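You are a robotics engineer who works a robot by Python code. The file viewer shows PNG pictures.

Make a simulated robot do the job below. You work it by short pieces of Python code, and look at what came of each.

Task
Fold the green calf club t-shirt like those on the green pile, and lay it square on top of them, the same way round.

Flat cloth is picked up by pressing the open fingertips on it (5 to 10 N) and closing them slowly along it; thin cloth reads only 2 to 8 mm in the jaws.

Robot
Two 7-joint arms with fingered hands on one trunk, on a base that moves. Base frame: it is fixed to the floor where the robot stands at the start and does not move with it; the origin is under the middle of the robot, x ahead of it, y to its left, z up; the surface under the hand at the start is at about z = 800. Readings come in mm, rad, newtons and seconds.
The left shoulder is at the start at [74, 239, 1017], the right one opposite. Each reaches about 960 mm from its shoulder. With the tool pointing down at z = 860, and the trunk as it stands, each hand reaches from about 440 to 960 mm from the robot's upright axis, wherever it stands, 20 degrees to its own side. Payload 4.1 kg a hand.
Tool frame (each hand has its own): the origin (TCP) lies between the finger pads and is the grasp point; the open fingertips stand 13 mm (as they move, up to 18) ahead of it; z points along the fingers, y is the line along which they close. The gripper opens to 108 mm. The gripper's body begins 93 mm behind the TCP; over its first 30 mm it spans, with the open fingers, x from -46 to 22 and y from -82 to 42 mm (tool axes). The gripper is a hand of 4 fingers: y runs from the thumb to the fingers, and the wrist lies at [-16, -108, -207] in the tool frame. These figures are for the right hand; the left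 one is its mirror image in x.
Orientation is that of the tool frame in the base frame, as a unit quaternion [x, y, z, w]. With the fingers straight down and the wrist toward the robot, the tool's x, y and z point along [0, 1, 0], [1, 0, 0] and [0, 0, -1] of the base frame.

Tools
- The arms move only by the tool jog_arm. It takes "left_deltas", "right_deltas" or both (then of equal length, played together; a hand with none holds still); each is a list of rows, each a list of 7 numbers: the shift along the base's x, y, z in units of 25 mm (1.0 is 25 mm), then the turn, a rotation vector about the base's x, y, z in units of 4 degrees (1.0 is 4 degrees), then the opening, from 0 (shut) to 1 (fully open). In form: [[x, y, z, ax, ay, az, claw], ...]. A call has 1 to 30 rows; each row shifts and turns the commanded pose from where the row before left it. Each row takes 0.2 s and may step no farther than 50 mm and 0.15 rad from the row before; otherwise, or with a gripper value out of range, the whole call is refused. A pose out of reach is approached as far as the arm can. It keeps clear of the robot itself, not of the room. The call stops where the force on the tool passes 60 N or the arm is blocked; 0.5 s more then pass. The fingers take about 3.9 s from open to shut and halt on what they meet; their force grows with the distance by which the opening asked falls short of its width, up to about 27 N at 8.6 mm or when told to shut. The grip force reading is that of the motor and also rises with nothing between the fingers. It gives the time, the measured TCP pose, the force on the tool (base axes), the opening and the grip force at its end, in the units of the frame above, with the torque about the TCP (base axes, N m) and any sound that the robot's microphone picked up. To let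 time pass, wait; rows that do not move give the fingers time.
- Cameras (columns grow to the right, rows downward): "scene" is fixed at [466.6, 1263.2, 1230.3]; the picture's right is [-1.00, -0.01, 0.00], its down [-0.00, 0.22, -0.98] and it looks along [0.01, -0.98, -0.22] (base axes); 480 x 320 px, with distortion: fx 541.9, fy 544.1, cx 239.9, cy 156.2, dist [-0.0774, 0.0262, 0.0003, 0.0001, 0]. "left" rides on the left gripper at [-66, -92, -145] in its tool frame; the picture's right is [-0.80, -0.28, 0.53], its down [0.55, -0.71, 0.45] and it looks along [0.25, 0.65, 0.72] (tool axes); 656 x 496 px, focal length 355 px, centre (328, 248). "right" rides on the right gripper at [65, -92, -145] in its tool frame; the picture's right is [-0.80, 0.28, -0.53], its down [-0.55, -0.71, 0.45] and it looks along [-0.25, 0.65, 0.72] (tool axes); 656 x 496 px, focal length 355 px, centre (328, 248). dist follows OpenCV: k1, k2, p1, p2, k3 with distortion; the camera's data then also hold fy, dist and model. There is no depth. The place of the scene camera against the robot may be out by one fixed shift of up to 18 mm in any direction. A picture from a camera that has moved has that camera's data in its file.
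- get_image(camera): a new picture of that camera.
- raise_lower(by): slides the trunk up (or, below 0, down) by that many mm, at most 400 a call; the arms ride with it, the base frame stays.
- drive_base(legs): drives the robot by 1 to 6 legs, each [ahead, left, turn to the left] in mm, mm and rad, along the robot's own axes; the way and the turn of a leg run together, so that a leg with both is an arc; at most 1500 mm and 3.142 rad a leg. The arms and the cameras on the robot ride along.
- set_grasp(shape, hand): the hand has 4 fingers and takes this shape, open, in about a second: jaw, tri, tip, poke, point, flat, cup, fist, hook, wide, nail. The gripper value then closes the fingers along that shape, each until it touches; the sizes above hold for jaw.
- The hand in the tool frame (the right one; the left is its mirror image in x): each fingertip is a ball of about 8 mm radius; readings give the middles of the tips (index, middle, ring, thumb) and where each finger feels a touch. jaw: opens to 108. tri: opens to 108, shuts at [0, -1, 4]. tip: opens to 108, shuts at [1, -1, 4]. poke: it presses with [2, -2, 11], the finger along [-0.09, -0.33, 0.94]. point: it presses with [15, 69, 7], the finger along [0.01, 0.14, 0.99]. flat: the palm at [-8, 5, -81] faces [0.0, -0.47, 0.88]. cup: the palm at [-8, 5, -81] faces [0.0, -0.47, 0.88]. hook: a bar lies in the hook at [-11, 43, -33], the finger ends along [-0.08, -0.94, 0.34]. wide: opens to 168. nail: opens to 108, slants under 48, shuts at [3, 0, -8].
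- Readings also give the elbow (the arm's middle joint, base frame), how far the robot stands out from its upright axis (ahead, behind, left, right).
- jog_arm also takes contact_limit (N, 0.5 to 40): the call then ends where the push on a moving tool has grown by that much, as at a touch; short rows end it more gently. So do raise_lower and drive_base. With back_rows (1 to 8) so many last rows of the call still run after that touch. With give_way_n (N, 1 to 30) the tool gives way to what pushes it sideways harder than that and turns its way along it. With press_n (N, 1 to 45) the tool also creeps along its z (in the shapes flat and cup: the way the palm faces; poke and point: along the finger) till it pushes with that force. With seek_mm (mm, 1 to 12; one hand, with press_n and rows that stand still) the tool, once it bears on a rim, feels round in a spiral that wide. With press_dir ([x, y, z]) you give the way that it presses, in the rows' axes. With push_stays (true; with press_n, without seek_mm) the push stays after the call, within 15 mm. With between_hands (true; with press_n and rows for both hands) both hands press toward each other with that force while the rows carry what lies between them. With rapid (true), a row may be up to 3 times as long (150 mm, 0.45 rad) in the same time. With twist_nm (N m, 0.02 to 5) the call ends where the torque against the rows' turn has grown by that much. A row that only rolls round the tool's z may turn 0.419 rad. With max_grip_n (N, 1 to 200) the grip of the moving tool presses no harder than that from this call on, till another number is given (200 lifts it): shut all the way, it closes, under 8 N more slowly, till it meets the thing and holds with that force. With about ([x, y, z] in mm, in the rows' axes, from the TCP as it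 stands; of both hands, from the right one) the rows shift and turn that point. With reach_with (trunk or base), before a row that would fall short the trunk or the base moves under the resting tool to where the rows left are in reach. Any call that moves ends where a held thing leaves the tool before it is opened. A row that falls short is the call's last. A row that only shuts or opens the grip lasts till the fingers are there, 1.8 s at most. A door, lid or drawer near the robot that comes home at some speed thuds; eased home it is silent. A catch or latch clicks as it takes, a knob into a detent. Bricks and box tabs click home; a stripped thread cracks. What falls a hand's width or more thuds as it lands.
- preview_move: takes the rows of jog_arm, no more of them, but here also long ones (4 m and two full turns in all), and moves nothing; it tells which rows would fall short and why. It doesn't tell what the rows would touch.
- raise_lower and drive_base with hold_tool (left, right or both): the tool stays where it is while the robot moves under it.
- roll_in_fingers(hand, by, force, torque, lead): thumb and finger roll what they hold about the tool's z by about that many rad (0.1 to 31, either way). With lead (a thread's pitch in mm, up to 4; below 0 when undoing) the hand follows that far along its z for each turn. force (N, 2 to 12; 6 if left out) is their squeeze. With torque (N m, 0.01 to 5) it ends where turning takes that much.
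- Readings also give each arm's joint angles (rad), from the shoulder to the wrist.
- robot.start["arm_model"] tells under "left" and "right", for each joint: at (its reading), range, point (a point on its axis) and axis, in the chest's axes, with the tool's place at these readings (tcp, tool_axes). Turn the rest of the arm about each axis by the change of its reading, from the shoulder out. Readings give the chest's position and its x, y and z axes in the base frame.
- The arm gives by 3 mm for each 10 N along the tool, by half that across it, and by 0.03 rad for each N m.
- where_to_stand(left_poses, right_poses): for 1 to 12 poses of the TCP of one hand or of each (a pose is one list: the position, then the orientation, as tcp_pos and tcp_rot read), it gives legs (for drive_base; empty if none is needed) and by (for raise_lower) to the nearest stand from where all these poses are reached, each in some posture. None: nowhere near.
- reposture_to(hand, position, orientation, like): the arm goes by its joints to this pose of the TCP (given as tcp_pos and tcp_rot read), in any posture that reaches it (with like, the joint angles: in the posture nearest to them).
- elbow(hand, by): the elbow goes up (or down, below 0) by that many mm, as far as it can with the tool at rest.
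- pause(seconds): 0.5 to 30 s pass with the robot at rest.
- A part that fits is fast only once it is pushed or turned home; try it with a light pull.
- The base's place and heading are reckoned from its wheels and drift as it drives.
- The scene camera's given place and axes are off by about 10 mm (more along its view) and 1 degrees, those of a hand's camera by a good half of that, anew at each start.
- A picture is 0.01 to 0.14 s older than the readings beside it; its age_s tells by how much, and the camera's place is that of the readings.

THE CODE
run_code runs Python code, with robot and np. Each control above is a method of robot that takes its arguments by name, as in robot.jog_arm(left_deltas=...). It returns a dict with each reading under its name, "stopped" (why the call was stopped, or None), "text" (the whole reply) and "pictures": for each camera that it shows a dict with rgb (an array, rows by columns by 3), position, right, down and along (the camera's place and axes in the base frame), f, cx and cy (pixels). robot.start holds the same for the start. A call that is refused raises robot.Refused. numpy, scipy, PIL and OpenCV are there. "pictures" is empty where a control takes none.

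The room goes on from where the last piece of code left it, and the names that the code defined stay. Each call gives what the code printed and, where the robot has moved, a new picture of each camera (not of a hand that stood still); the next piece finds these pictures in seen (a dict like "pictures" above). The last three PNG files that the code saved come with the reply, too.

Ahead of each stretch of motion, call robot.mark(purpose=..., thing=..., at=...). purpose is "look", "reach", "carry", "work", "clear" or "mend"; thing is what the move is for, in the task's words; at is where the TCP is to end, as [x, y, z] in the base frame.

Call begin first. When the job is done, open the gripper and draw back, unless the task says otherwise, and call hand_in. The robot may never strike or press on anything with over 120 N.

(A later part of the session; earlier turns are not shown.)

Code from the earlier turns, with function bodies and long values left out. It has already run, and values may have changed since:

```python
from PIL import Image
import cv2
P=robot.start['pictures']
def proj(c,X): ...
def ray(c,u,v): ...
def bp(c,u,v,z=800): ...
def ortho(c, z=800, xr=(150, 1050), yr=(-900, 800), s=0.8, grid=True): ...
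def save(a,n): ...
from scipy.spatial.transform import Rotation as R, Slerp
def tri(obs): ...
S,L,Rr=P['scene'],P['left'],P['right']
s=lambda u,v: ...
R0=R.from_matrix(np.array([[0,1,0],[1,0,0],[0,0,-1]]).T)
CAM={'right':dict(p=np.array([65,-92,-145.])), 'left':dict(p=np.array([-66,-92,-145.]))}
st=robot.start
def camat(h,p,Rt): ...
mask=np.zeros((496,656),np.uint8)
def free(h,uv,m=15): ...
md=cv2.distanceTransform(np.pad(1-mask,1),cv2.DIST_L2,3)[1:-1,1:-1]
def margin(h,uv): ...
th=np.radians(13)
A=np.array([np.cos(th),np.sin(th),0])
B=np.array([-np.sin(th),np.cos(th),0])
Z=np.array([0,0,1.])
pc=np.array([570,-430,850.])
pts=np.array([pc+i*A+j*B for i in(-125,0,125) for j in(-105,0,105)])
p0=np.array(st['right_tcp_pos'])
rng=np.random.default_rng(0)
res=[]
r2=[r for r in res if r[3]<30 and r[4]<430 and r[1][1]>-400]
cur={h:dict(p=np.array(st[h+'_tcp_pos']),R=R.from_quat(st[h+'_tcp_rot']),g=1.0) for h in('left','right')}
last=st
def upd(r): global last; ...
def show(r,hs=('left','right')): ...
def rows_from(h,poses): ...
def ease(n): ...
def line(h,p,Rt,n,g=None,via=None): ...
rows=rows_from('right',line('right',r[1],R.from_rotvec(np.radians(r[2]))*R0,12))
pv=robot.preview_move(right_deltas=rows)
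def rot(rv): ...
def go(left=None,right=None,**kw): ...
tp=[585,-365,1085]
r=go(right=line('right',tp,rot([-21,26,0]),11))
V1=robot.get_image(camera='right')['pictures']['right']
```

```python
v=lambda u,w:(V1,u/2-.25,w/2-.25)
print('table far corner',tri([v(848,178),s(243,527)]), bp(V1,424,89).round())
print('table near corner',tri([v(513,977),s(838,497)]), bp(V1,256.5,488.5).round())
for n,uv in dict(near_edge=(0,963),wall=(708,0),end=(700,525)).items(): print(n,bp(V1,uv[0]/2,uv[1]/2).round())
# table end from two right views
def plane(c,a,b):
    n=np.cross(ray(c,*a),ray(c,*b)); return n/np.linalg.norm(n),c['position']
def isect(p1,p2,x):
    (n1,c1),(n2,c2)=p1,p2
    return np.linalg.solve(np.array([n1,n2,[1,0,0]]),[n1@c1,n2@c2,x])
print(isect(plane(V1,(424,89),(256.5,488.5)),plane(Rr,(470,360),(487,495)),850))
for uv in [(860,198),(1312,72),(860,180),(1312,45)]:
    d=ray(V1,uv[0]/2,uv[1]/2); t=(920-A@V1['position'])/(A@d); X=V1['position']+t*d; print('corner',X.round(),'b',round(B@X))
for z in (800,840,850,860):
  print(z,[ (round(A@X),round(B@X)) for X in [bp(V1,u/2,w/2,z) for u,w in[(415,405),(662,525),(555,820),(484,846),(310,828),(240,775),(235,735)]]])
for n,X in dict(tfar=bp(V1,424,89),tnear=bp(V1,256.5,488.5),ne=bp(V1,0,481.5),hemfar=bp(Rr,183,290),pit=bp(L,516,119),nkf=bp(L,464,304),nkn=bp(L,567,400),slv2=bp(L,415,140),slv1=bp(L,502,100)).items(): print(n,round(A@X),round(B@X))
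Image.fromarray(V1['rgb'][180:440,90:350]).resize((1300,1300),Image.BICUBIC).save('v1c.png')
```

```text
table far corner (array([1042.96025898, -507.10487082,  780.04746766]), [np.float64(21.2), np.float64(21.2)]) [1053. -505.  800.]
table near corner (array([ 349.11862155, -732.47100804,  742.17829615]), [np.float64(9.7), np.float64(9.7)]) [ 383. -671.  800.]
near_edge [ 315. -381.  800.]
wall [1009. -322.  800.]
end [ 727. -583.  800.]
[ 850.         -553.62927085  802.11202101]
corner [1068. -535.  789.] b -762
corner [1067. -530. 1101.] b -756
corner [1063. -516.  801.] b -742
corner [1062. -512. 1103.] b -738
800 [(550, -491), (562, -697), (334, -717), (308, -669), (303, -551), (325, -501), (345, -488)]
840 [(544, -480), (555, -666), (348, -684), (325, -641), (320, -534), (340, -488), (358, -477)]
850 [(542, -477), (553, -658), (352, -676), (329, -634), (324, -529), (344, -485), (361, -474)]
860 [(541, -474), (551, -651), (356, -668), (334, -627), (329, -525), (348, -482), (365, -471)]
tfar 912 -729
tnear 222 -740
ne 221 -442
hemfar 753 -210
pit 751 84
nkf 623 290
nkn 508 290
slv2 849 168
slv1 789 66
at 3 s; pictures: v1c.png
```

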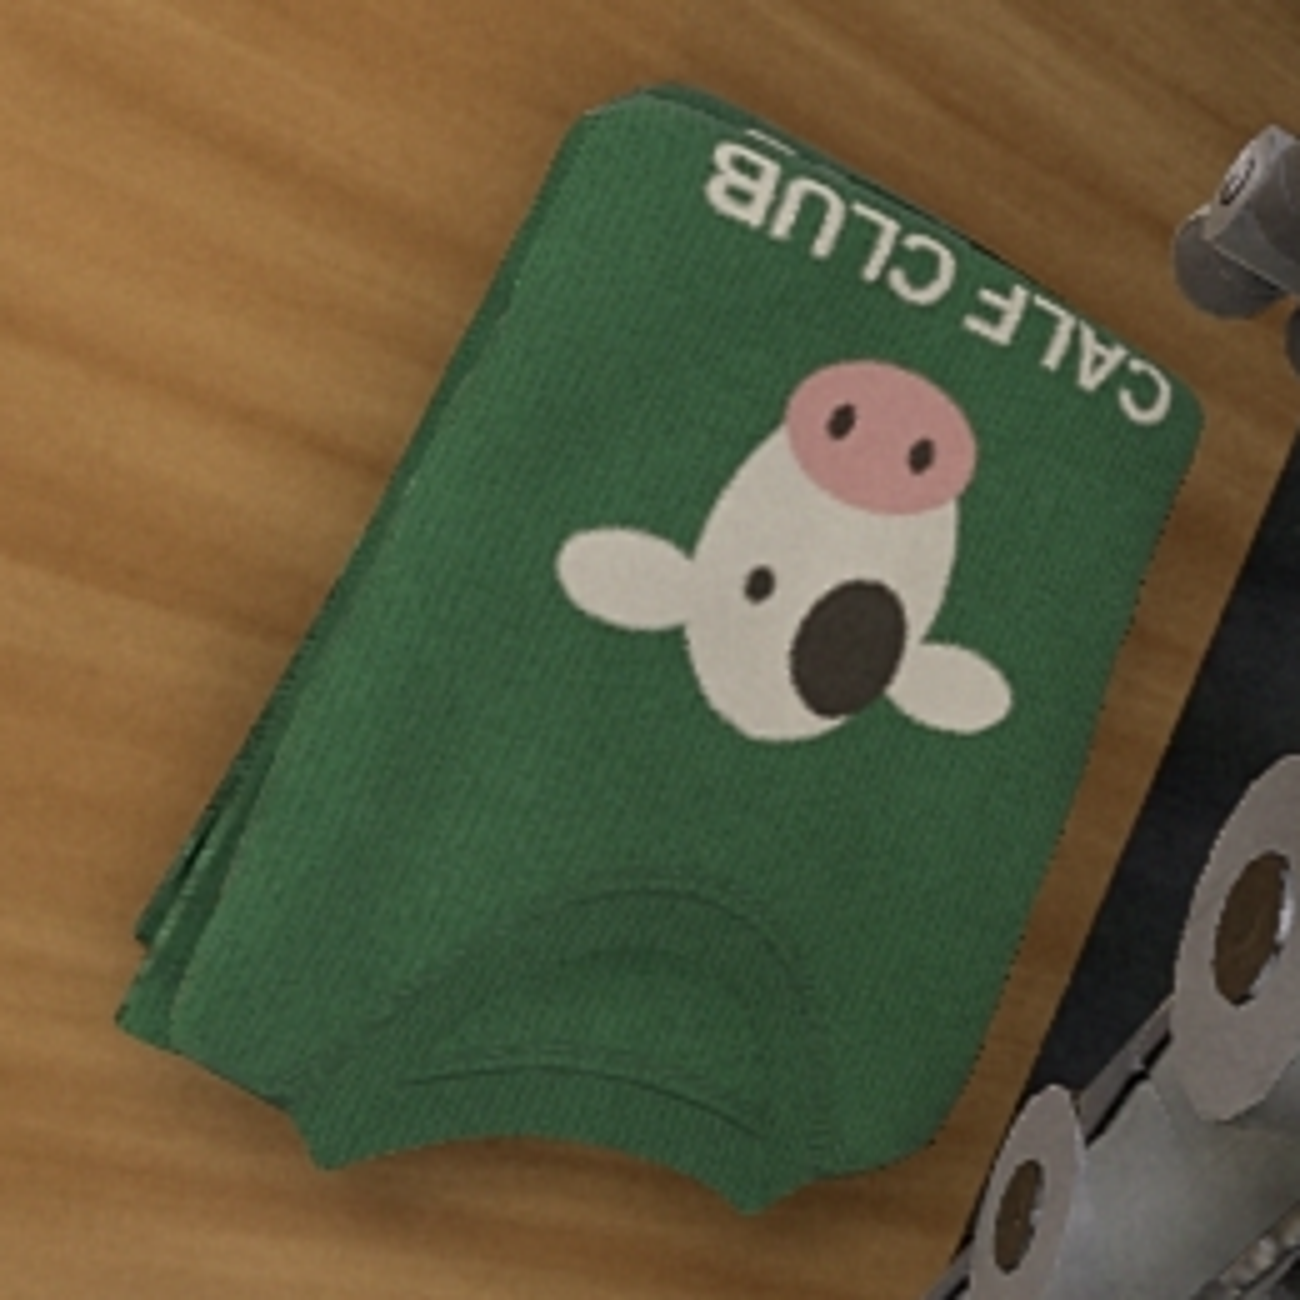

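```python
from scipy.optimize import least_squares
AM=st['arm_model']
def fk(h,q):
    m=AM[h]; Rm=np.eye(3); t=np.zeros(3); pts=[]
    for i in range(7):
        p=np.array(m['point'][i]); ax=np.array(m['axis'][i]); pts.append(Rm@p+t)
        Ri=R.from_rotvec(ax/np.linalg.norm(ax)*(q[i]-m['at'][i])).as_matrix()
        t=t+Rm@(p-Ri@p); Rm=Rm@Ri
    return Rm@np.array(m['tcp'])+t, Rm@np.array(m['tool_axes']).T, np.array(pts)
def ik(h,p,Rt,q0,w=3.0):
    rg=np.array(AM[h]['range']); mid=rg.mean(1); hw=(rg[:,1]-rg[:,0])/2; Rt=Rt.as_matrix()
    def f(q):
        pp,RR,_=fk(h,q); return np.r_[pp-p,200*R.from_matrix(RR@Rt.T).as_rotvec(),w*(q-q0),2*((q-mid)/hw)**3]
    r=least_squares(f,np.clip(q0,rg[:,0]+1e-3,rg[:,1]-1e-3),bounds=(rg[:,0],rg[:,1])); return r.x,np.linalg.norm(r.fun[:6]),np.min(np.minimum(r.x-rg[:,0],rg[:,1]-r.x))
def T(a,b,z): return a*A+b*B+z*Z
def ab(X): return np.array([A@X,B@X,X[2]])
def trot(yaw=0,pitch=0,roll=0):
    # pitch>0: fingertips swing toward the thumb side (toward robot at yaw 0)
    return R.from_rotvec(Z*(th+np.radians(yaw)))*R.from_euler('y',pitch,degrees=True)*R.from_euler('x',roll,degrees=True)*R0
def evalstand(sa,sb,hd,zc,seq,verbose=True):
    Rc=R.from_rotvec(Z*(th+np.radians(hd))); c=T(sa,sb,zc); out=[]
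    for h in seq:
        q=np.array(st[h+'_joint angles'])
        for n,(a,b,z,yaw,pit) in seq[h]:
            q,e,m=ik(h,Rc.inv().apply(T(a,b,z)-c),Rc.inv()*trot(yaw,pit),q)
            el=ab(Rc.apply(fk(h,q)[2][3])+c)
            if verbose: print(h,n,'err %.1f marg %.2f'%(e,m),q.round(2),el.round())
            out.append((e,m))
    return np.array(out)
seq={'left':[('pinch',(665,250,815,0,0)),('top',(780,250,1205,0,0)),('down',(420,250,820,0,-20)),('g2',(780,165,815,0,0)),('g2e',(460,165,830,0,-20)),('g3',(445,250,815,-90,0)),('g3e',(445,-190,830,-90,0))],
 'right':[('pinch',(665,-185,815,0,0)),('top',(780,-185,1205,0,0)),('down',(420,-185,820,0,-20)),('g2',(685,-185,815,0,0)),('g2e',(555,-185,830,0,-20)),('g3',(590,250,815,90,0)),('g3e',(590,-190,830,90,0)),('g4',(517,30,815,90,0)),('g4top',(330,-578,1100,0,0)),('g4e',(550,-578,870,0,45))]}
print('no base move'); evalstand(0,0,-13,1200,seq)
print('square'); evalstand(-50,0,0,1200,seq)
def orthoT(c,z=800,ar=(200,930),br=(-760,440),s=1.1,grid=50):
    a=np.arange(ar[1],ar[0],-1/s); b=np.arange(br[1],br[0],-1/s)
    Bb,Aa=np.meshgrid(b,a); W=Aa[...,None]*A+Bb[...,None]*B+z*Z
    uv,d=proj(c,W); dd=W-c['position']; bad=(d<=1)|(np.hypot(dd@c['right'],dd@c['down'])/np.maximum(d,1e-3)>1.3); uv[bad]=-10
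    o=cv2.remap(np.ascontiguousarray(c['rgb']),uv[...,0].astype('f4'),uv[...,1].astype('f4'),cv2.INTER_CUBIC)
    if grid:
        for x in range(int(np.ceil((ar[0]+1)/grid))*grid,ar[1],grid):
            r=min(int(round((ar[1]-x)*s)),o.shape[0]-1); o[r,::5]=(255,255,0); cv2.putText(o,str(x),(2,r-2),0,0.4,(255,255,255),1)
        for y in range(int(np.ceil((br[0]+1)/grid))*grid,br[1],grid):
            q=min(int(round((br[1]-y)*s)),o.shape[1]-1); o[::5,q]=(255,255,0); cv2.putText(o,str(y),(q+2,12),0,0.4,(255,255,255),1)
    return o
save(orthoT(L,ar=(450,900),br=(-100,350),s=2.4),'oL.png')
```

```text
no base move
left pinch err 0.1 marg 0.54 [ 0.22  0.81 -0.36  1.98  0.38 -1.35  0.85] [282. 451. 943.]
left top err 0.1 marg 0.18 [ 1.08  1.01 -0.32  1.65  0.91 -1.82  0.69] [ 465.  404. 1176.]
left down err 0.2 marg 0.02 [-0.61  0.55 -0.34  2.49 -0.44 -0.98  0.88] [-37. 433. 920.]
left g2 err 0.1 marg 0.66 [ 0.53  0.49 -0.32  1.54  0.25 -1.35  0.65] [374. 313. 925.]
left g2e err 0.1 marg 0.07 [-0.34  0.4  -0.53  2.45 -0.53 -1.24  0.81] [ 43. 367. 855.]
left g3 err 0.2 marg 0.21 [-0.17  0.84  0.07  2.3   1.42 -1.5  -0.8 ] [158. 503. 948.]
left g3e err 0.1 marg 0.42 [ 0.47  0.1  -0.72  2.01  0.64 -1.58 -0.2 ] [313. 176. 869.]
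right pinch err 0.1 marg 0.54 [ 1.21  0.6  -1.31  1.38 -2.32  0.98 -2.15] [ 349. -444. 1119.]
right top err 0.2 marg 0.24 [ 1.74  0.49 -1.02  0.74 -1.87  1.32 -2.76] [ 391. -351. 1316.]
right down err 1.1 marg 0.00 [ 1.83  0.11 -2.44  2.33 -2.86  1.6  -0.23] [ 414. -220. 1270.]
right g2 err 0.5 marg 0.44 [ 1.69  0.45 -2.12  1.25 -1.93  0.49 -1.78] [ 401. -352. 1260.]
right g2e err 2.3 marg 0.00 [ 1.88  0.3  -2.37  2.01 -2.86  1.16 -0.48] [ 405. -280. 1314.]
right g3 err 21.7 marg 0.00 [ 1.86 -0.4  -2.27  0.63 -2.86 -0.6  -1.32] [ 358.  -43. 1207.]
right g3e err 0.1 marg 0.06 [ 1.82  0.4  -2.42  1.25 -2.81 -0.72 -1.94] [ 401. -325. 1302.]
right g4 err 0.0 marg 0.26 [ 1.96  0.06 -2.3   1.4  -2.58 -0.39 -1.86] [ 403. -185. 1311.]
right g4top err 26.2 marg 0.00 [ 2.36  2.16 -2.24  2.   -1.55  1.05 -3.  ] [-102. -601. 1275.]
right g4e err 56.4 marg 0.00 [ 1.26  1.03 -1.47  0.97 -1.56  1.32 -3.  ] [ 260. -558. 1197.]
square
left pinch err 0.1 marg 0.72 [ 0.58  0.58 -0.57  1.63  0.4  -1.28  0.71] [257. 409. 948.]
left top err 0.1 marg 0.37 [ 1.39  0.62 -0.49  1.14  0.78 -1.64  0.49] [ 405.  345. 1212.]
left down err 0.1 marg 0.16 [-0.19  0.54 -0.51  2.35 -0.26 -1.12  0.76] [-30. 420. 866.]
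left g2 err 0.2 marg 0.66 [ 0.88  0.26 -0.5   1.02  0.31 -1.13  0.57] [346. 272. 988.]
left g2e err 0.1 marg 0.26 [-0.01  0.32 -0.62  2.25 -0.38 -1.27  0.72] [ 38. 343. 832.]
left g3 err 0.2 marg 0.37 [ 0.28  0.68 -0.21  2.03  1.35 -1.63 -0.84] [151. 467. 922.]
left g3e err 0.1 marg 0.38 [ 0.69 -0.02 -0.8   1.69  0.79 -1.46 -0.33] [274. 177. 914.]
right pinch err 0.1 marg 0.57 [ 1.13  0.84 -1.27  1.4  -2.29  0.95 -2.12] [ 351. -440. 1130.]
right top err 0.2 marg 0.24 [ 1.67  0.74 -1.04  0.77 -1.87  1.33 -2.76] [ 392. -351. 1313.]
right down err 24.4 marg 0.00 [-0.2   0.28 -0.01  2.35 -2.86  1.14 -3.  ] [ -30. -345.  833.]
right g2 err 0.1 marg 0.02 [ 0.64  0.37 -0.17  1.4  -2.84  1.33 -2.86] [ 284. -343.  936.]
right g2e err 6.5 marg 0.00 [ 1.79  0.59 -2.37  2.03 -2.86  1.17 -0.58] [ 406. -302. 1309.]
right g3 err 0.8 marg 0.00 [ 1.71 -0.28 -2.45  0.43 -2.86 -0.77 -1.23] [ 349.  -13. 1176.]
right g3e err 0.1 marg 0.07 [ 1.77  0.62 -2.5   1.26 -2.78 -0.74 -1.98] [ 404. -317. 1304.]
right g4 err 0.0 marg 0.18 [ 1.88  0.3  -2.38  1.43 -2.56 -0.38 -1.9 ] [ 408. -182. 1314.]
right g4top err 31.8 marg 0.00 [ 2.01  2.36 -1.9   1.99 -1.56  1.09 -3.  ] [ -99. -590. 1261.]
right g4e err 59.9 marg 0.00 [ 1.1   1.25 -1.36  0.98 -1.56  1.31 -3.  ] [ 259. -550. 1198.]
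at 3 s; pictures: oL.png
```

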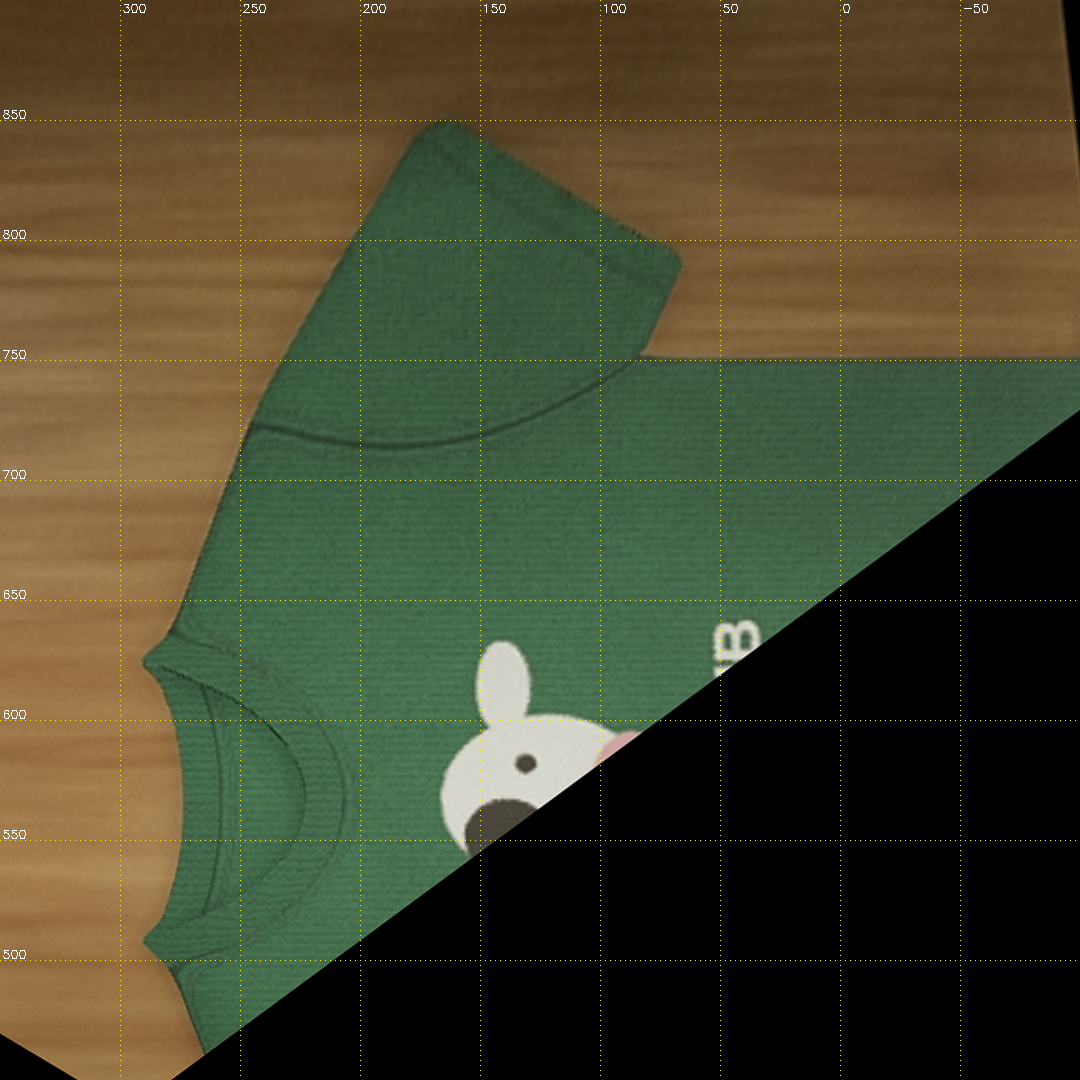

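```python
QS={'left':np.array([0.6,0.8,-0.5,1.7,0.6,-1.3,0.7]),'right':np.array([0.9,0.8,-0.6,1.5,0.7,-1.3,0.7])}
def evalstand(sa,sb,hd,zc,seq,verbose=True):
    Rc=R.from_rotvec(Z*(th+np.radians(hd))); c=T(sa,sb,zc); out=[]
    for h in seq:
        q=QS[h].copy()
        for n,(a,b,z,yaw,pit) in seq[h]:
            q,e,m=ik(h,Rc.inv().apply(T(a,b,z)-c),Rc.inv()*trot(yaw,pit),q)
            el=ab(Rc.apply(fk(h,q)[2][3])+c)
            if verbose: print(h,n,'err %.1f marg %.2f'%(e,m),q.round(2),el.round())
            out.append((e,m))
    return np.array(out)
for sa,sb,hd,zc in [(0,0,-13,1280),(0,0,0,1280),(-40,0,0,1250)]:
    print('---',sa,sb,hd,zc); evalstand(sa,sb,hd,zc,seq)
```

```text
--- 0 0 -13 1280
left pinch err 0.0 marg 0.69 [ 0.18  0.77 -0.46  1.82  0.28 -1.15  0.88] [ 267.  443. 1007.]
left top err 0.1 marg 0.31 [ 0.91  1.01 -0.34  1.73  0.87 -1.7   0.75] [ 444.  425. 1211.]
left down err 0.2 marg 0.26 [-0.65  0.37 -0.29  2.25 -0.49 -0.72  0.81] [-70. 374. 980.]
left g2 err 0.1 marg 0.78 [ 0.47  0.38 -0.27  1.36  0.15 -1.17  0.58] [351. 284. 979.]
left g2e err 0.1 marg 0.29 [-0.45  0.24 -0.43  2.22 -0.59 -0.92  0.77] [-12. 319. 932.]
left g3 err 0.2 marg 0.36 [-0.19  0.81 -0.08  2.16  1.31 -1.36 -0.94] [ 146.  495. 1017.]
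left g3e err 0.1 marg 0.47 [ 0.35  0.07 -0.72  1.86  0.56 -1.44 -0.36] [269. 178. 928.]
right pinch err 0.0 marg 0.73 [ 0.71  0.33 -0.96  1.43  0.28 -1.13  0.89] [ 266. -377. 1014.]
right top err 0.1 marg 0.48 [ 1.39  0.34 -0.72  1.23  0.77 -1.53  0.69] [ 403. -343. 1255.]
right down err 0.2 marg 0.42 [ 0.11  0.6  -1.13  2.1  -0.56 -1.1   1.22] [  25. -450.  953.]
right g2 err 0.1 marg 0.71 [ 0.75  0.31 -0.97  1.35  0.31 -1.09  0.88] [ 281. -369. 1025.]
right g2e err 0.1 marg 0.68 [ 0.31  0.44 -0.97  1.84 -0.32 -1.02  1.07] [ 121. -408.  947.]
right g3 err 15.5 marg 0.00 [ 1.28 -0.4  -1.35  0.55  1.66 -0.76 -0.82] [ 342.  -78. 1148.]
right g3e err 0.1 marg 1.01 [ 1.06  0.61 -1.28  1.4   1.8  -0.95 -1.03] [ 323. -456. 1152.]
right g4 err 0.1 marg 0.71 [ 1.01  0.31 -1.36  1.58  1.3  -0.86 -0.45] [ 342. -355. 1093.]
right g4top err 0.1 marg 0.19 [-0.02  1.01  0.5   2.32  1.22 -1.65  0.23] [ -43. -578. 1089.]
right g4e err 0.4 marg 0.34 [ 0.94  0.58 -0.51  0.72  0.85 -1.66 -0.13] [ 305. -463. 1127.]
--- 0 0 0 1280
left pinch err 0.0 marg 0.86 [ 0.44  0.6  -0.67  1.66  0.29 -1.15  0.81] [ 257.  424. 1000.]
left top err 0.1 marg 0.36 [ 1.15  0.71 -0.52  1.52  0.79 -1.65  0.67] [ 424.  403. 1220.]
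left down err 0.2 marg 0.32 [-0.37  0.53 -0.56  2.2  -0.48 -0.84  0.9 ] [-53. 412. 959.]
left g2 err 0.1 marg 0.65 [ 0.7   0.25 -0.54  1.12  0.21 -1.06  0.63] [ 349.  285. 1015.]
left g2e err 0.1 marg 0.38 [-0.23  0.32 -0.66  2.13 -0.55 -1.    0.81] [  1. 338. 916.]
left g3 err 0.2 marg 0.47 [ 0.13  0.74 -0.35  2.05  1.29 -1.42 -0.93] [143. 487. 998.]
left g3e err 0.1 marg 0.37 [ 0.5  -0.03 -0.9   1.69  0.65 -1.36 -0.38] [264. 184. 952.]
right pinch err 0.1 marg 0.81 [ 0.52  0.56 -0.82  1.65  0.24 -1.2   0.97] [ 285. -404. 1004.]
right top err 0.1 marg 0.35 [ 1.21  0.64 -0.62  1.52  0.78 -1.66  0.79] [ 440. -374. 1229.]
right down err 0.2 marg 0.33 [-0.    0.78 -1.1   2.18 -0.66 -1.19  1.45] [  80. -490.  988.]
right g2 err 0.1 marg 0.88 [ 0.62  0.61 -0.94  1.59  0.31 -1.13  1.06] [ 312. -414. 1034.]
right g2e err 0.1 marg 0.54 [ 0.2   0.67 -0.92  1.98 -0.39 -1.09  1.28] [ 162. -454.  975.]
right g3 err 0.4 marg 0.22 [ 0.96 -0.18 -0.87  0.9   1.02 -1.04 -0.64] [ 366. -100. 1068.]
right g3e err 0.1 marg 0.68 [ 0.55  0.66 -0.58  1.64  1.37 -1.33 -0.93] [ 293. -440. 1036.]
right g4 err 0.1 marg 0.73 [ 0.55  0.33 -0.81  1.77  0.97 -1.28 -0.53] [ 297. -323.  979.]
right g4top err 0.1 marg 0.14 [-0.24  0.83  0.95  2.38  1.25 -1.84  0.12] [   6. -539. 1046.]
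right g4e err 0.2 marg 0.19 [ 0.59  0.77 -0.15  1.06  0.77 -1.81 -0.08] [ 297. -481. 1080.]
--- -40 0 0 1250
left pinch err 0.0 marg 0.84 [ 0.55  0.59 -0.66  1.58  0.37 -1.16  0.78] [253. 416. 991.]
left top err 0.1 marg 0.41 [ 1.28  0.66 -0.54  1.28  0.8  -1.6   0.57] [ 404.  371. 1227.]
left down err 0.2 marg 0.28 [-0.25  0.54 -0.54  2.23 -0.36 -0.96  0.84] [-46. 419. 919.]
left g2 err 0.2 marg 0.64 [ 0.83  0.24 -0.54  0.96  0.28 -1.03  0.59] [ 343.  269. 1021.]
left g2e err 0.1 marg 0.37 [-0.1   0.31 -0.63  2.15 -0.45 -1.11  0.76] [ 11. 338. 880.]
left g3 err 0.2 marg 0.47 [ 0.22  0.68 -0.28  1.98  1.31 -1.53 -0.92] [141. 469. 965.]
left g3e err 0.1 marg 0.36 [ 0.6  -0.04 -0.83  1.63  0.73 -1.39 -0.4 ] [258. 177. 945.]
right pinch err 0.0 marg 0.81 [ 0.63  0.55 -0.81  1.57  0.32 -1.2   0.93] [ 278. -395.  997.]
right top err 0.1 marg 0.41 [ 1.33  0.59 -0.64  1.29  0.8  -1.6   0.69] [ 415. -343. 1235.]
right down err 0.2 marg 0.30 [ 0.02  0.71 -0.96  2.21 -0.53 -1.2   1.27] [  52. -471.  944.]
right g2 err 0.1 marg 0.84 [ 0.67  0.53 -0.81  1.5   0.35 -1.17  0.91] [ 291. -385. 1003.]
right g2e err 0.1 marg 0.55 [ 0.23  0.58 -0.79  1.96 -0.28 -1.11  1.1 ] [ 140. -427.  933.]
right g3 err 0.7 marg 0.16 [ 1.09 -0.24 -0.7   0.68  1.05 -1.07 -0.79] [ 339.  -67. 1081.]
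right g3e err 0.1 marg 0.56 [ 0.63  0.58 -0.48  1.52  1.34 -1.45 -0.97] [ 282. -410. 1011.]
right g4 err 0.0 marg 0.65 [ 0.62  0.29 -0.72  1.68  1.02 -1.35 -0.58] [ 281. -303.  962.]
right g4top err 0.1 marg 0.08 [-0.07  0.89  0.87  2.31  1.23 -1.93  0.17] [  25. -554. 1028.]
right g4e err 0.3 marg 0.22 [ 0.76  0.77 -0.22  0.86  0.76 -1.79 -0.13] [ 303. -464. 1087.]
at 3 s; pictures: none, as the robot has not moved
```

```python
print('green box corner',ab(tri([(L,195,463),s(745,893)])[0]).round(),tri([(L,195,463),s(745,893)])[1])
q0=np.array(last['right_joint angles']); Rc=R.from_rotvec(Z*th); c=T(0,0,1266)
for tgt in [(665,-185,1000),(620,-200,1050)]:
    q1,e,m=ik('right',Rc.inv().apply(T(*tgt)-c),Rc.inv()*trot(),QS['right']); print(q1.round(2),e,m)
    for t in np.linspace(0,1,9):
        p,Rm,pts=fk('right',q0+(q1-q0)*t); print(round(t,2),ab(Rc.apply(p)+c).round(),ab(Rc.apply(pts[3])+c).round(),Rm[:,2].round(2))
```

```text
green box corner [611. 550. 929.] [np.float64(9.1), np.float64(9.1)]
[ 0.77  0.72 -0.74  1.97  0.55 -1.57  1.03] 0.0482931205302287 0.43685538002574487
0.0 [ 576. -368. 1340.] [ 311. -491. 1469.] [-0.42 -0.34 -0.84]
0.12 [ 621. -208. 1298.] [ 341. -483. 1435.] [-0.29  0.22 -0.93]
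0.25 [ 632.  -64. 1327.] [ 366. -477. 1395.] [-0.24  0.8  -0.54]
0.38 [ 653.    3. 1397.] [ 384. -471. 1349.] [-0.04  0.99  0.16]
0.5 [ 709.  -14. 1439.] [ 395. -466. 1299.] [0.42 0.65 0.63]
0.62 [ 776.  -78. 1396.] [ 397. -461. 1245.] [0.89 0.11 0.45]
0.75 [ 803. -139. 1274.] [ 390. -455. 1190.] [ 0.95 -0.22 -0.21]
0.88 [ 763. -173. 1124.] [ 373. -449. 1136.] [ 0.56 -0.21 -0.8 ]
1.0 [ 665. -185. 1000.] [ 348. -441. 1084.] [-0.  0. -1.]
[ 0.79  0.84 -0.7   2.17  0.66 -1.68  1.11] 0.06291420268173349 0.3264994559536365
0.0 [ 576. -368. 1340.] [ 311. -491. 1469.] [-0.42 -0.34 -0.84]
0.12 [ 615. -204. 1302.] [ 337. -487. 1436.] [-0.28  0.23 -0.93]
0.25 [ 616.  -60. 1340.] [ 358. -484. 1399.] [-0.25  0.82 -0.51]
0.38 [6.290e+02 1.000e+00 1.421e+03] [ 373. -482. 1356.] [-0.05  0.97  0.22]
0.5 [ 681.  -23. 1468.] [ 382. -481. 1310.] [0.43 0.61 0.66]
0.62 [ 743.  -88. 1425.] [ 384. -480. 1261.] [0.9  0.09 0.43]
0.75 [ 764. -147. 1305.] [ 377. -478. 1211.] [ 0.95 -0.2  -0.25]
0.88 [ 719. -180. 1163.] [ 363. -477. 1161.] [ 0.54 -0.17 -0.82]
1.0 [ 620. -200. 1050.] [ 340. -474. 1113.] [-0.  0. -1.]
at 3 s; pictures: none, as the robot has not moved
```

```python
SH='green calf club t-shirt'
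def mark(p,X,thing=SH): robot.mark(purpose=p,thing=thing,at=[float(round(x,1)) for x in X])
def show(r,hs=('left','right')):
    print('t',r.get('time_s'),'stopped:',r.get('stopped'),'base',r.get('robot x, y, heading'),'chest',r.get('chest position'))
    for h in hs:
        e=(R.from_rotvec(-Z*th)*R.from_quat(r[h+'_tcp_rot'])*R0.inv()).as_euler('ZYX',degrees=True)
        print(' ',h,'ab',ab(np.array(r[h+'_tcp_pos'])).round(1),'ypr',e.round(1),'F',r[h+'_wrist_force'],'open',r[h+'_opening'],'grip',r[h+'_grip_force'],'elb',ab(np.array(r[h+'_elbow'])).round(),'q',r[h+'_joint angles'])
mark('reach',T(665,-185,1000))
r=robot.raise_lower(by=250,hold_tool='left'); upd(r); show(r)
if r['stopped'] is None:
    r=robot.drive_base(legs=[[0,0,float(th+0.002)]],hold_tool='left'); upd(r); show(r); print(r['text'])
```

```text
t 7.5 stopped: None base [-1.6, -0.3, -0.002] chest [3.9, 0.7, 1264.9]
  left ab [ 571.3  358.8 1018.5] ypr [-13.    0.2  -0.1] F [-0.9, 1.1, -0.1] open 107.5 grip 0.1 elb [ 191.  556. 1097.] q [-0.141, 1.103, 0.229, 2.337, 0.93, -1.386, 0.55]
  right ab [ 487.4 -487.7 1335.7] ypr [-17.8  25.4 -22.3] F [0.4, 0.4, -0.1] open 107.9 grip 0.0 elb [ 198. -548. 1467.] q [1.929, 1.269, -1.424, 1.346, -1.578, 1.869, -2.857]
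t 9.9 stopped: None base [-1.8, -1.7, 0.231] chest [4.6, 1.6, 1264.9]
  left ab [ 570.8  359.2 1019.1] ypr [-12.9   0.3   0.2] F [0.1, 1.0, -0.2] open 107.5 grip 0.1 elb [ 196.  557. 1088.] q [0.323, 1.033, -0.211, 2.238, 0.885, -1.431, 0.557]
  right ab [ 585.3 -364.6 1335.9] ypr [ -4.8  25.4 -22.4] F [-0.4, -0.5, -0.4] open 107.9 grip 0.0 elb [ 316. -489. 1467.] q [1.93, 1.272, -1.422, 1.349, -1.578, 1.871, -2.855]
time_s: 9.9
left_tcp_pos: [475.4, 478.4, 1019.1]
left_tcp_rot: [0.707, 0.708, -0.001, -0.003]
left_wrist_force: [0.1, 1.0, -0.2]
left_wrist_torque: [-0.17, 0.11, -0.1]
left_opening: 107.5
left_grip_force: 0.1
left_shape: jaw
left_fingertips: [[-9.0, 60.6, 4.0], [9.6, 61.9, 5.2], [27.5, 62.0, 0.2], [7.6, -60.4, 2.2]]
left_joint angles: [0.323, 1.033, -0.211, 2.238, 0.885, -1.431, 0.557]
left_elbow: [66.0, 587.0, 1088.0]
right_tcp_pos: [652.3, -223.6, 1335.9]
right_tcp_rot: [0.594, 0.751, -0.287, 0.002]
right_wrist_force: [-0.4, -0.5, -0.4]
right_wrist_torque: [0.16, 0.06, -0.12]
right_opening: 107.9
right_grip_force: 0.0
right_shape: jaw
right_fingertips: [[8.8, 60.8, 4.2], [-10.6, 62.3, 4.0], [-27.3, 61.1, -0.1], [-7.6, -60.5, 2.4]]
right_joint angles: [1.93, 1.272, -1.422, 1.349, -1.578, 1.871, -2.855]
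right_elbow: [418.0, -405.0, 1467.0]
trunk travel left (down, up): [-772.0, 168.0]
robot x, y, heading: [-1.8, -1.7, 0.231]
stands out: [680.0, 290.0, 640.0, 560.0]
chest position: [4.6, 1.6, 1264.9]
chest axes: [[0.9738, 0.2273, -0.0038], [-0.2273, 0.9738, -0.0005], [0.0036, 0.0013, 1.0]]
at 10 s; pictures: scene, right
```

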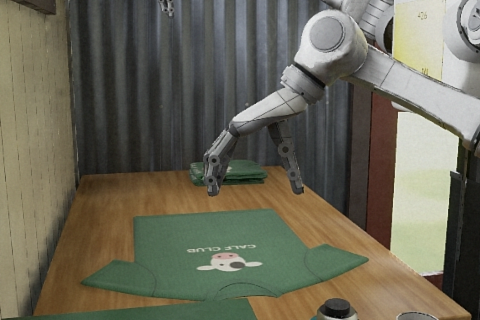

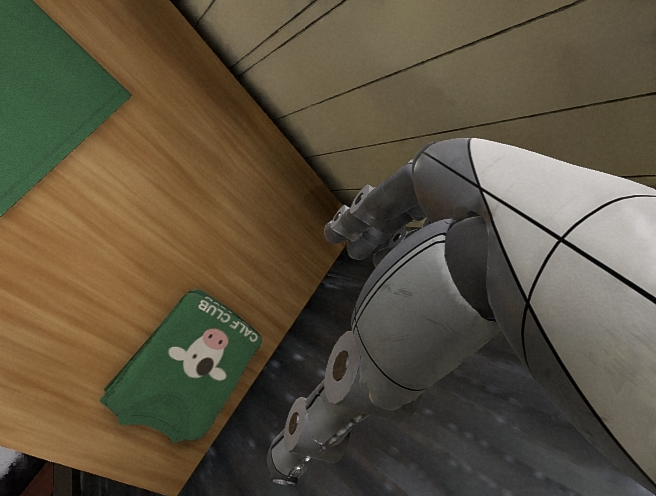

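```python
V2=seen['right']
save(orthoT(V2,s=1.15),'o2.png')
def blob(c,u,v,r=3):
    g=c['rgb'].astype(float).sum(2); u0,v0=int(round(u)),int(round(v)); w=g[v0-r:v0+r+1,u0-r:u0+r+1]; w=np.clip(np.percentile(w,40)-w,0,None)
    yy,xx=np.mgrid[-r:r+1,-r:r+1]; return u0+(w*xx).sum()/w.sum(),v0+(w*yy).sum()/w.sum()
for n,p1,p2 in [('eye',(241.5,297),(190,357)),('nl',(258,264),(211,338)),('nr',(274,270.5),(219,342))]:
    X,e=tri([(V1,*blob(V1,*p1)),(V2,*blob(V2,*p2,2))]); print(n,ab(X).round(1),e)
print(ab(tri([(V1,256.5,488.5),(V2,178,496)])[0]),ab(tri([(Rr,183,290),(V2,131,96)])[0]))
mark('reach',T(655,-185,1000))
q1=[0.77,0.72,-0.74,1.97,0.55,-1.57,1.03]
try:
    r=robot.reposture_to(hand='right',position=T(655,-185,1000).tolist(),orientation=trot().as_quat().tolist(),like=q1); upd(r); show(r)
except robot.Refused as e: print('refused',e)
```

```text
eye [ 469.  -539.4  891.5] [np.float64(0.9), np.float64(0.9)]
nl [ 507.9 -558.8  858. ] [np.float64(2.2), np.float64(2.2)]
nr [ 509.2 -588.9  844.7] [np.float64(2.1), np.float64(2.1)]
[ 209.97694467 -762.36976107  777.45576551] [ 746.07492681 -211.66970954  809.2248579 ]
t 14.7 stopped: None base [-1.8, -1.7, 0.231] chest [4.3, 1.9, 1265.9]
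  left ab [ 570.7  359.4 1019. ] ypr [-12.9   0.2   0.2] F [0.0, 0.9, -0.3] open 107.5 grip 0.1 elb [ 196.  557. 1089.] q [0.321, 1.031, -0.211, 2.238, 0.881, -1.428, 0.557]
  right ab [ 654.9 -185.4  999.8] ypr [-0.  -0.1  0.2] F [-0.3, 0.8, -0.2] open 107.9 grip 0.1 elb [ 342. -445. 1075.] q [0.733, 0.73, -0.71, 2.042, 0.531, -1.606, 1.033]
at 15 s; pictures: scene, right, o2.png
```

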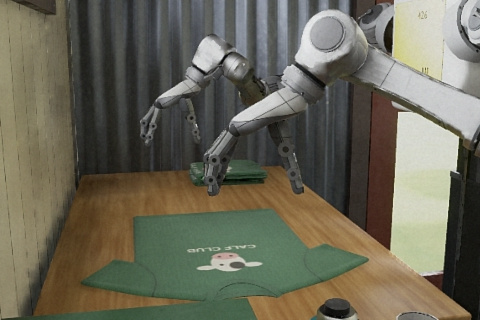

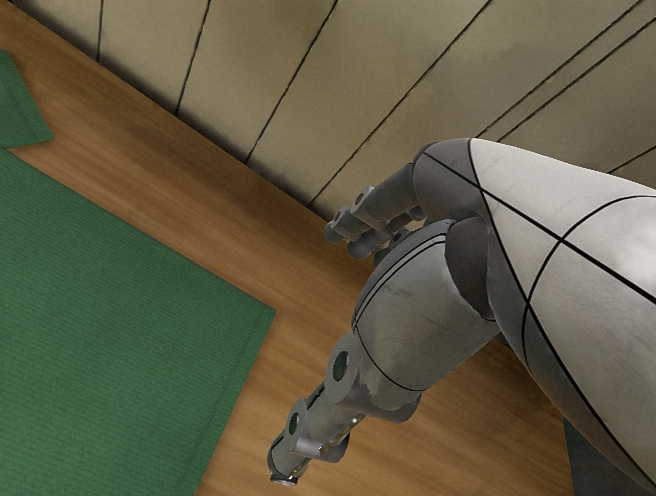

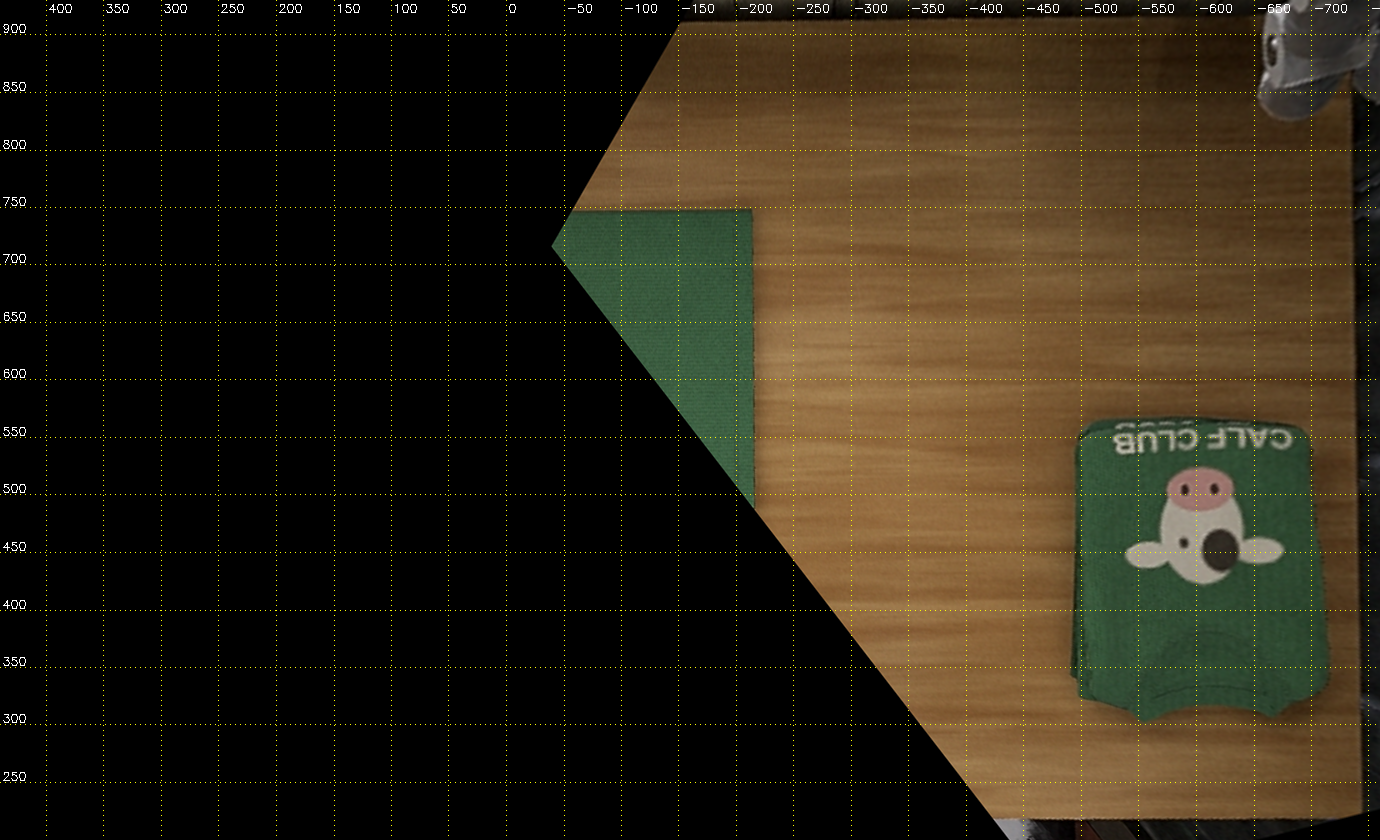

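```python
V3=seen['right']
print('hem corner',ab(bp(V3,276,311)).round(1),'pit',ab(bp(V3,8,149)).round(1),'hem pt',ab(bp(V3,197,495)).round(1))
print(ab(tri([(V3,276,311),(V2,131,96)])[0]))
mark('reach',T(664,236,815))
r=go(left=line('left',T(664,236,860),trot(),10,g=0.58,via=T(660,245,980)),right=line('right',T(664,-188,860),trot(),10,g=0.58))
print(r['left_fingertips'],r['right_fingertips'])
def pics(): return {k:robot.get_image(camera=k)['pictures'][k] for k in('left','right','scene')}
Q=pics()
save(np.hstack([orthoT(Q['left'],ar=(560,900),br=(20,340),s=2),orthoT(Q['right'],ar=(560,900),br=(-300,20),s=2)]),'o.png')
```

```text
hem corner [ 753.9 -210.6  800. ] pit [754.1  81.6 800. ] hem pt [ 578.4 -214.8  800. ]
[ 747.83334614 -211.78358138  804.62844507]
t 17.9 stopped: None base [-1.8, -1.7, 0.231] chest [4.8, 1.3, 1264.7]
  left ab [663.  235.8 861.3] ypr [ 0.1 -0.2  0.1] F [-0.8, 1.7, -1.3] open 61.9 grip 0.0 elb [270. 427. 992.] q [0.471, 0.609, -0.621, 1.82, 0.316, -1.332, 0.815]
  right ab [ 663.9 -187.1  861.1] ypr [-0.  0.  0.] F [0.5, 1.0, 0.5] open 62.1 grip 0.1 elb [ 304. -430. 1020.] q [0.585, 0.653, -0.827, 1.822, 0.332, -1.323, 1.019]
[[-9.3, 39.8, 4.1], [10.5, 38.7, 4.6], [27.2, 40.2, 0.2], [3.9, -38.7, 3.0]] [[7.9, 39.5, 3.5], [-9.5, 39.2, 3.9], [-26.9, 39.0, -0.8], [-3.4, -38.6, 3.4]]
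at 18 s; pictures: scene, right, left, o.png
```

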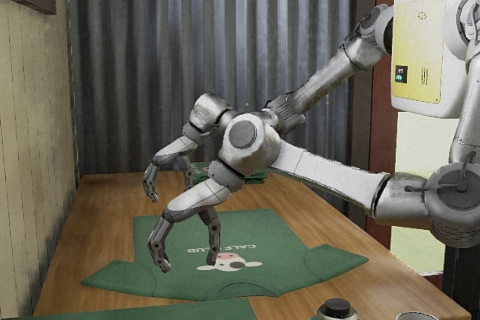

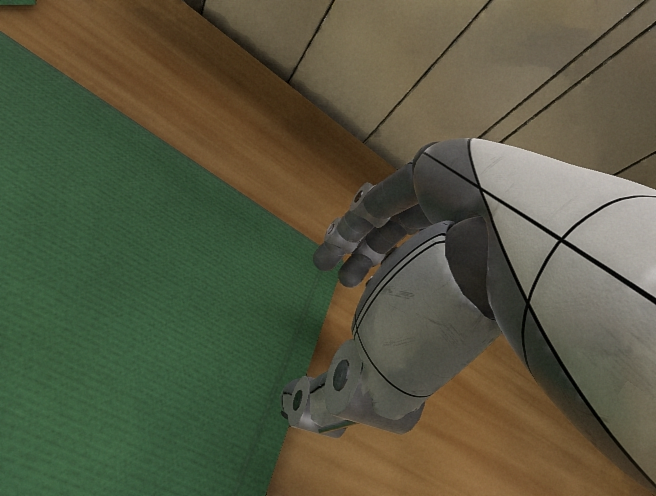

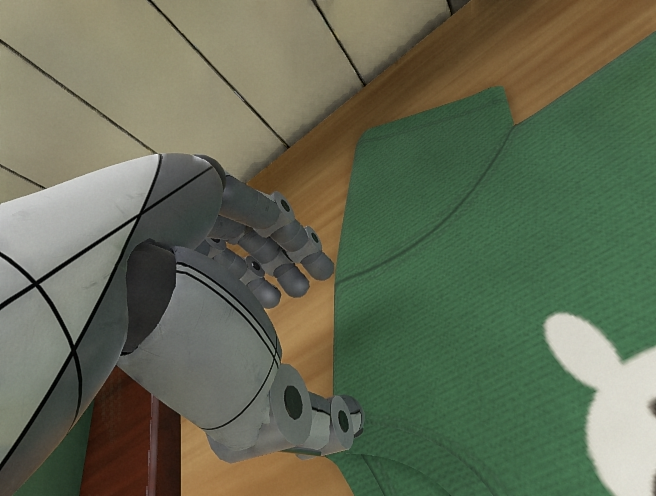

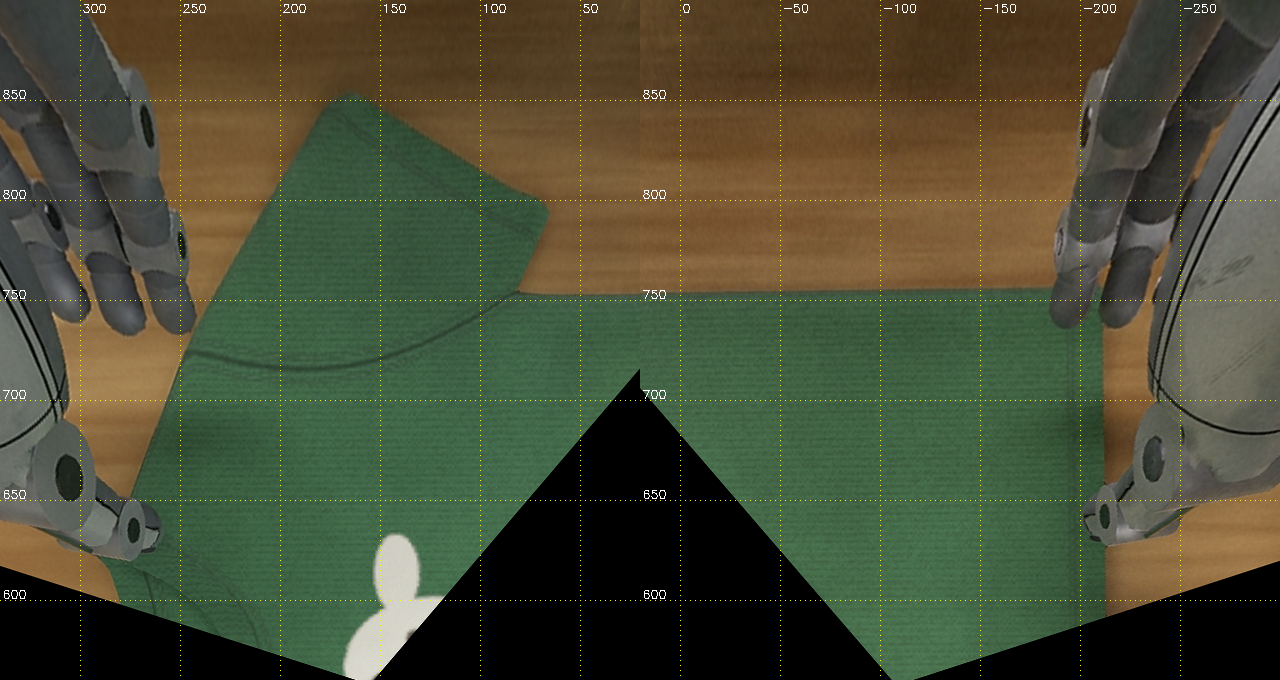

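```python
r=go(left=line('left',T(665,236,821),trot(),4),right=line('right',T(666,-187,821),trot(),4))
def still(h,gs): return [(cur[h]['p'],cur[h]['R'],g) for g in gs]
r=go(left=still('left',[.58]*5),right=still('right',[.58]*5),press_n=7); print(r['text'][:1500])
```

```text
t 19.2 stopped: None base [-1.8, -1.7, 0.231] chest [4.8, 1.2, 1264.7]
  left ab [665.  235.7 820.5] ypr [ 0.1  0.2 -0.1] F [0.0, 0.8, 0.1] open 61.9 grip 0.2 elb [262. 419. 981.] q [0.443, 0.578, -0.642, 1.73, 0.279, -1.239, 0.806]
  right ab [ 666.  -187.3  820.2] ypr [-0.   0.2  0. ] F [-0.8, -0.2, -1.0] open 62.1 grip 0.0 elb [ 294. -421. 1005.] q [0.552, 0.618, -0.85, 1.731, 0.279, -1.236, 1.016]
t 20.3 stopped: None base [-1.8, -1.7, 0.231] chest [2.7, 0.8, 1265.0]
  left ab [665.3 235.7 813.8] ypr [-0.  -0.2 -0.1] F [-1.0, -0.3, 8.6] open 61.9 grip 0.0 elb [260. 416. 979.] q [0.438, 0.571, -0.646, 1.709, 0.267, -1.213, 0.805]
  right ab [ 666.7 -187.3  814.1] ypr [ 0.1 -0.4  0. ] F [-0.7, 0.2, 7.9] open 62.3 grip 0.1 elb [ 292. -418. 1003.] q [0.545, 0.611, -0.853, 1.71, 0.262, -1.21, 1.016]
time_s: 20.3
left_tcp_pos: [595.2, 379.3, 813.8]
left_tcp_rot: [0.623, 0.783, 0.001, 0.002]
left_wrist_force: [-1.0, -0.3, 8.6]
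left_mean force: [-0.26, 0.56, 2.34]
left_wrist_torque: [-0.15, -0.12, -0.05]
left_opening: 61.9
left_grip_force: 0.0
left_shape: jaw
left_fingertips: [[-8.3, 39.4, 2.9], [10.4, 38.1, 3.6], [27.2, 40.2, 0.2], [4.1, -39.3, 3.2]]
left_joint angles: [0.438, 0.571, -0.646, 1.709, 0.267, -1.213, 0.805]
left_elbow: [160.0, 464.0, 979.0]
right_tcp_pos: [691.7, -32.5, 814.1]
right_tcp_rot: [0.622, 0.783, 0.003, 0.002]
right_wrist_force: [-0.7, 0.2, 7.9]
right_mean force: [-0.28, -0.05, 2.64]
right_wrist_torque: [-0.22, -0.29, 0.1]
right_opening: 62.3
right_grip_force: 0.1
right_shape: jaw
right_fingertips: [[8.6, 38.2, 4.2], [-9.5, 39.2, 3.9], [-26.9, 39.0, -0.8], [-3.4, -38.6, 3.4]]
right_joint angles: [0.545, 0.611, -0.853, 1.71, 0.262, -1.21, 1.016]
right_elbow: [379.0, -342.0, 1003.0]
left joints allow a turn about the tool's z of: [2.618, -2.618]
right joints allow a turn about the tool's z of: [2.443, -2.618]
trunk travel left (down, up): [-772.0, 168.0]
robot x, y, heading: [-1.8, -1.7, 0.231]
stands out: [740.0, 290.0, 500.0, 500.0]
chest position: [2.7, 0.8, 1265.0]
chest axes: [[0.9739, 0.2268, -0.0022], [-0.2268, 0.9739, -0.0001], [0.0021, 0.0006, 1.0]]
at 20 s; pictures: scene, right, left
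```

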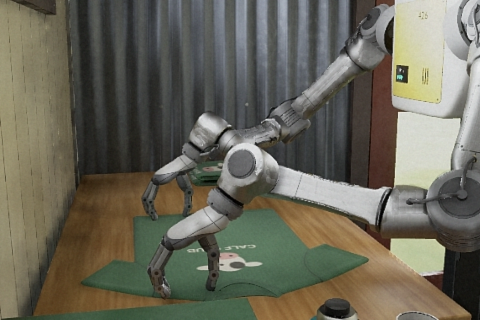

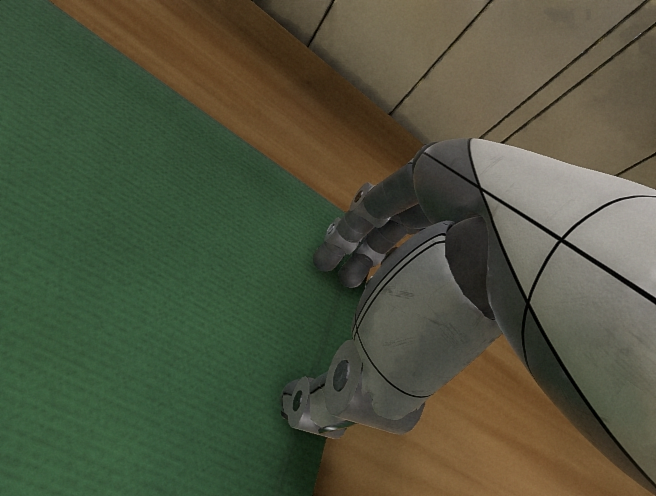

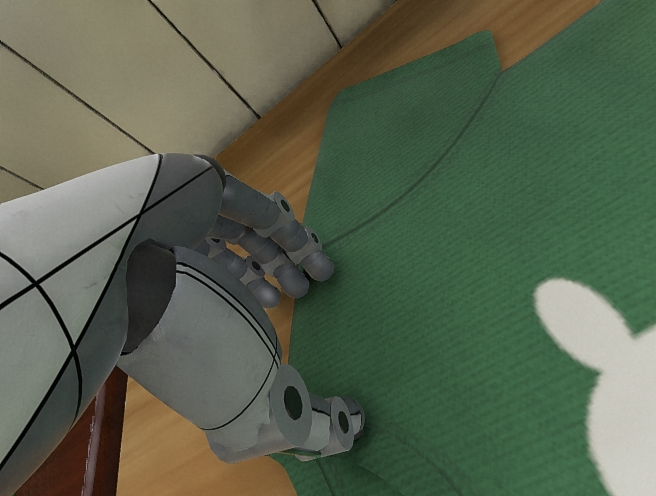

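```python
gs=list(np.linspace(.58,0,13)[1:])+[0,0,0]
r=go(left=still('left',gs),right=still('right',gs),press_n=7)
def tips(r):
    for k,v in r.items():
        if 'finger' in k or 'touch' in k or 'sound' in k or 'mean' in k: print('  ',k,v)
tips(r)
```

```text
t 28.8 stopped: None base [-1.8, -1.7, 0.231] chest [2.8, 0.6, 1264.8]
  left ab [665.6 236.  813.6] ypr [ 0.1 -0.1 -0.1] F [-1.6, 2.5, 9.2] open 7.4 grip 27.0 elb [260. 416. 978.] q [0.438, 0.569, -0.644, 1.707, 0.267, -1.213, 0.803]
  right ab [ 666.8 -187.7  813.5] ypr [ 0.1 -0.1 -0.2] F [0.4, -1.0, 7.0] open 4.8 grip 27.1 elb [ 294. -418. 1002.] q [0.546, 0.607, -0.852, 1.707, 0.267, -1.216, 1.011]
   left_mean force [-0.68, 0.94, 6.82]
   left_fingertips [[-10.9, 12.4, 4.8], [10.2, 10.4, 2.5], [27.0, 8.0, 0.3], [-2.0, -3.7, -0.4]]
   right_mean force [-0.44, 0.7, 6.87]
   right_fingertips [[11.6, 8.3, 2.6], [-8.2, 9.7, 3.2], [-26.6, 5.9, -0.4], [2.3, -4.6, 0.6]]
at 29 s; pictures: scene, right, left
```

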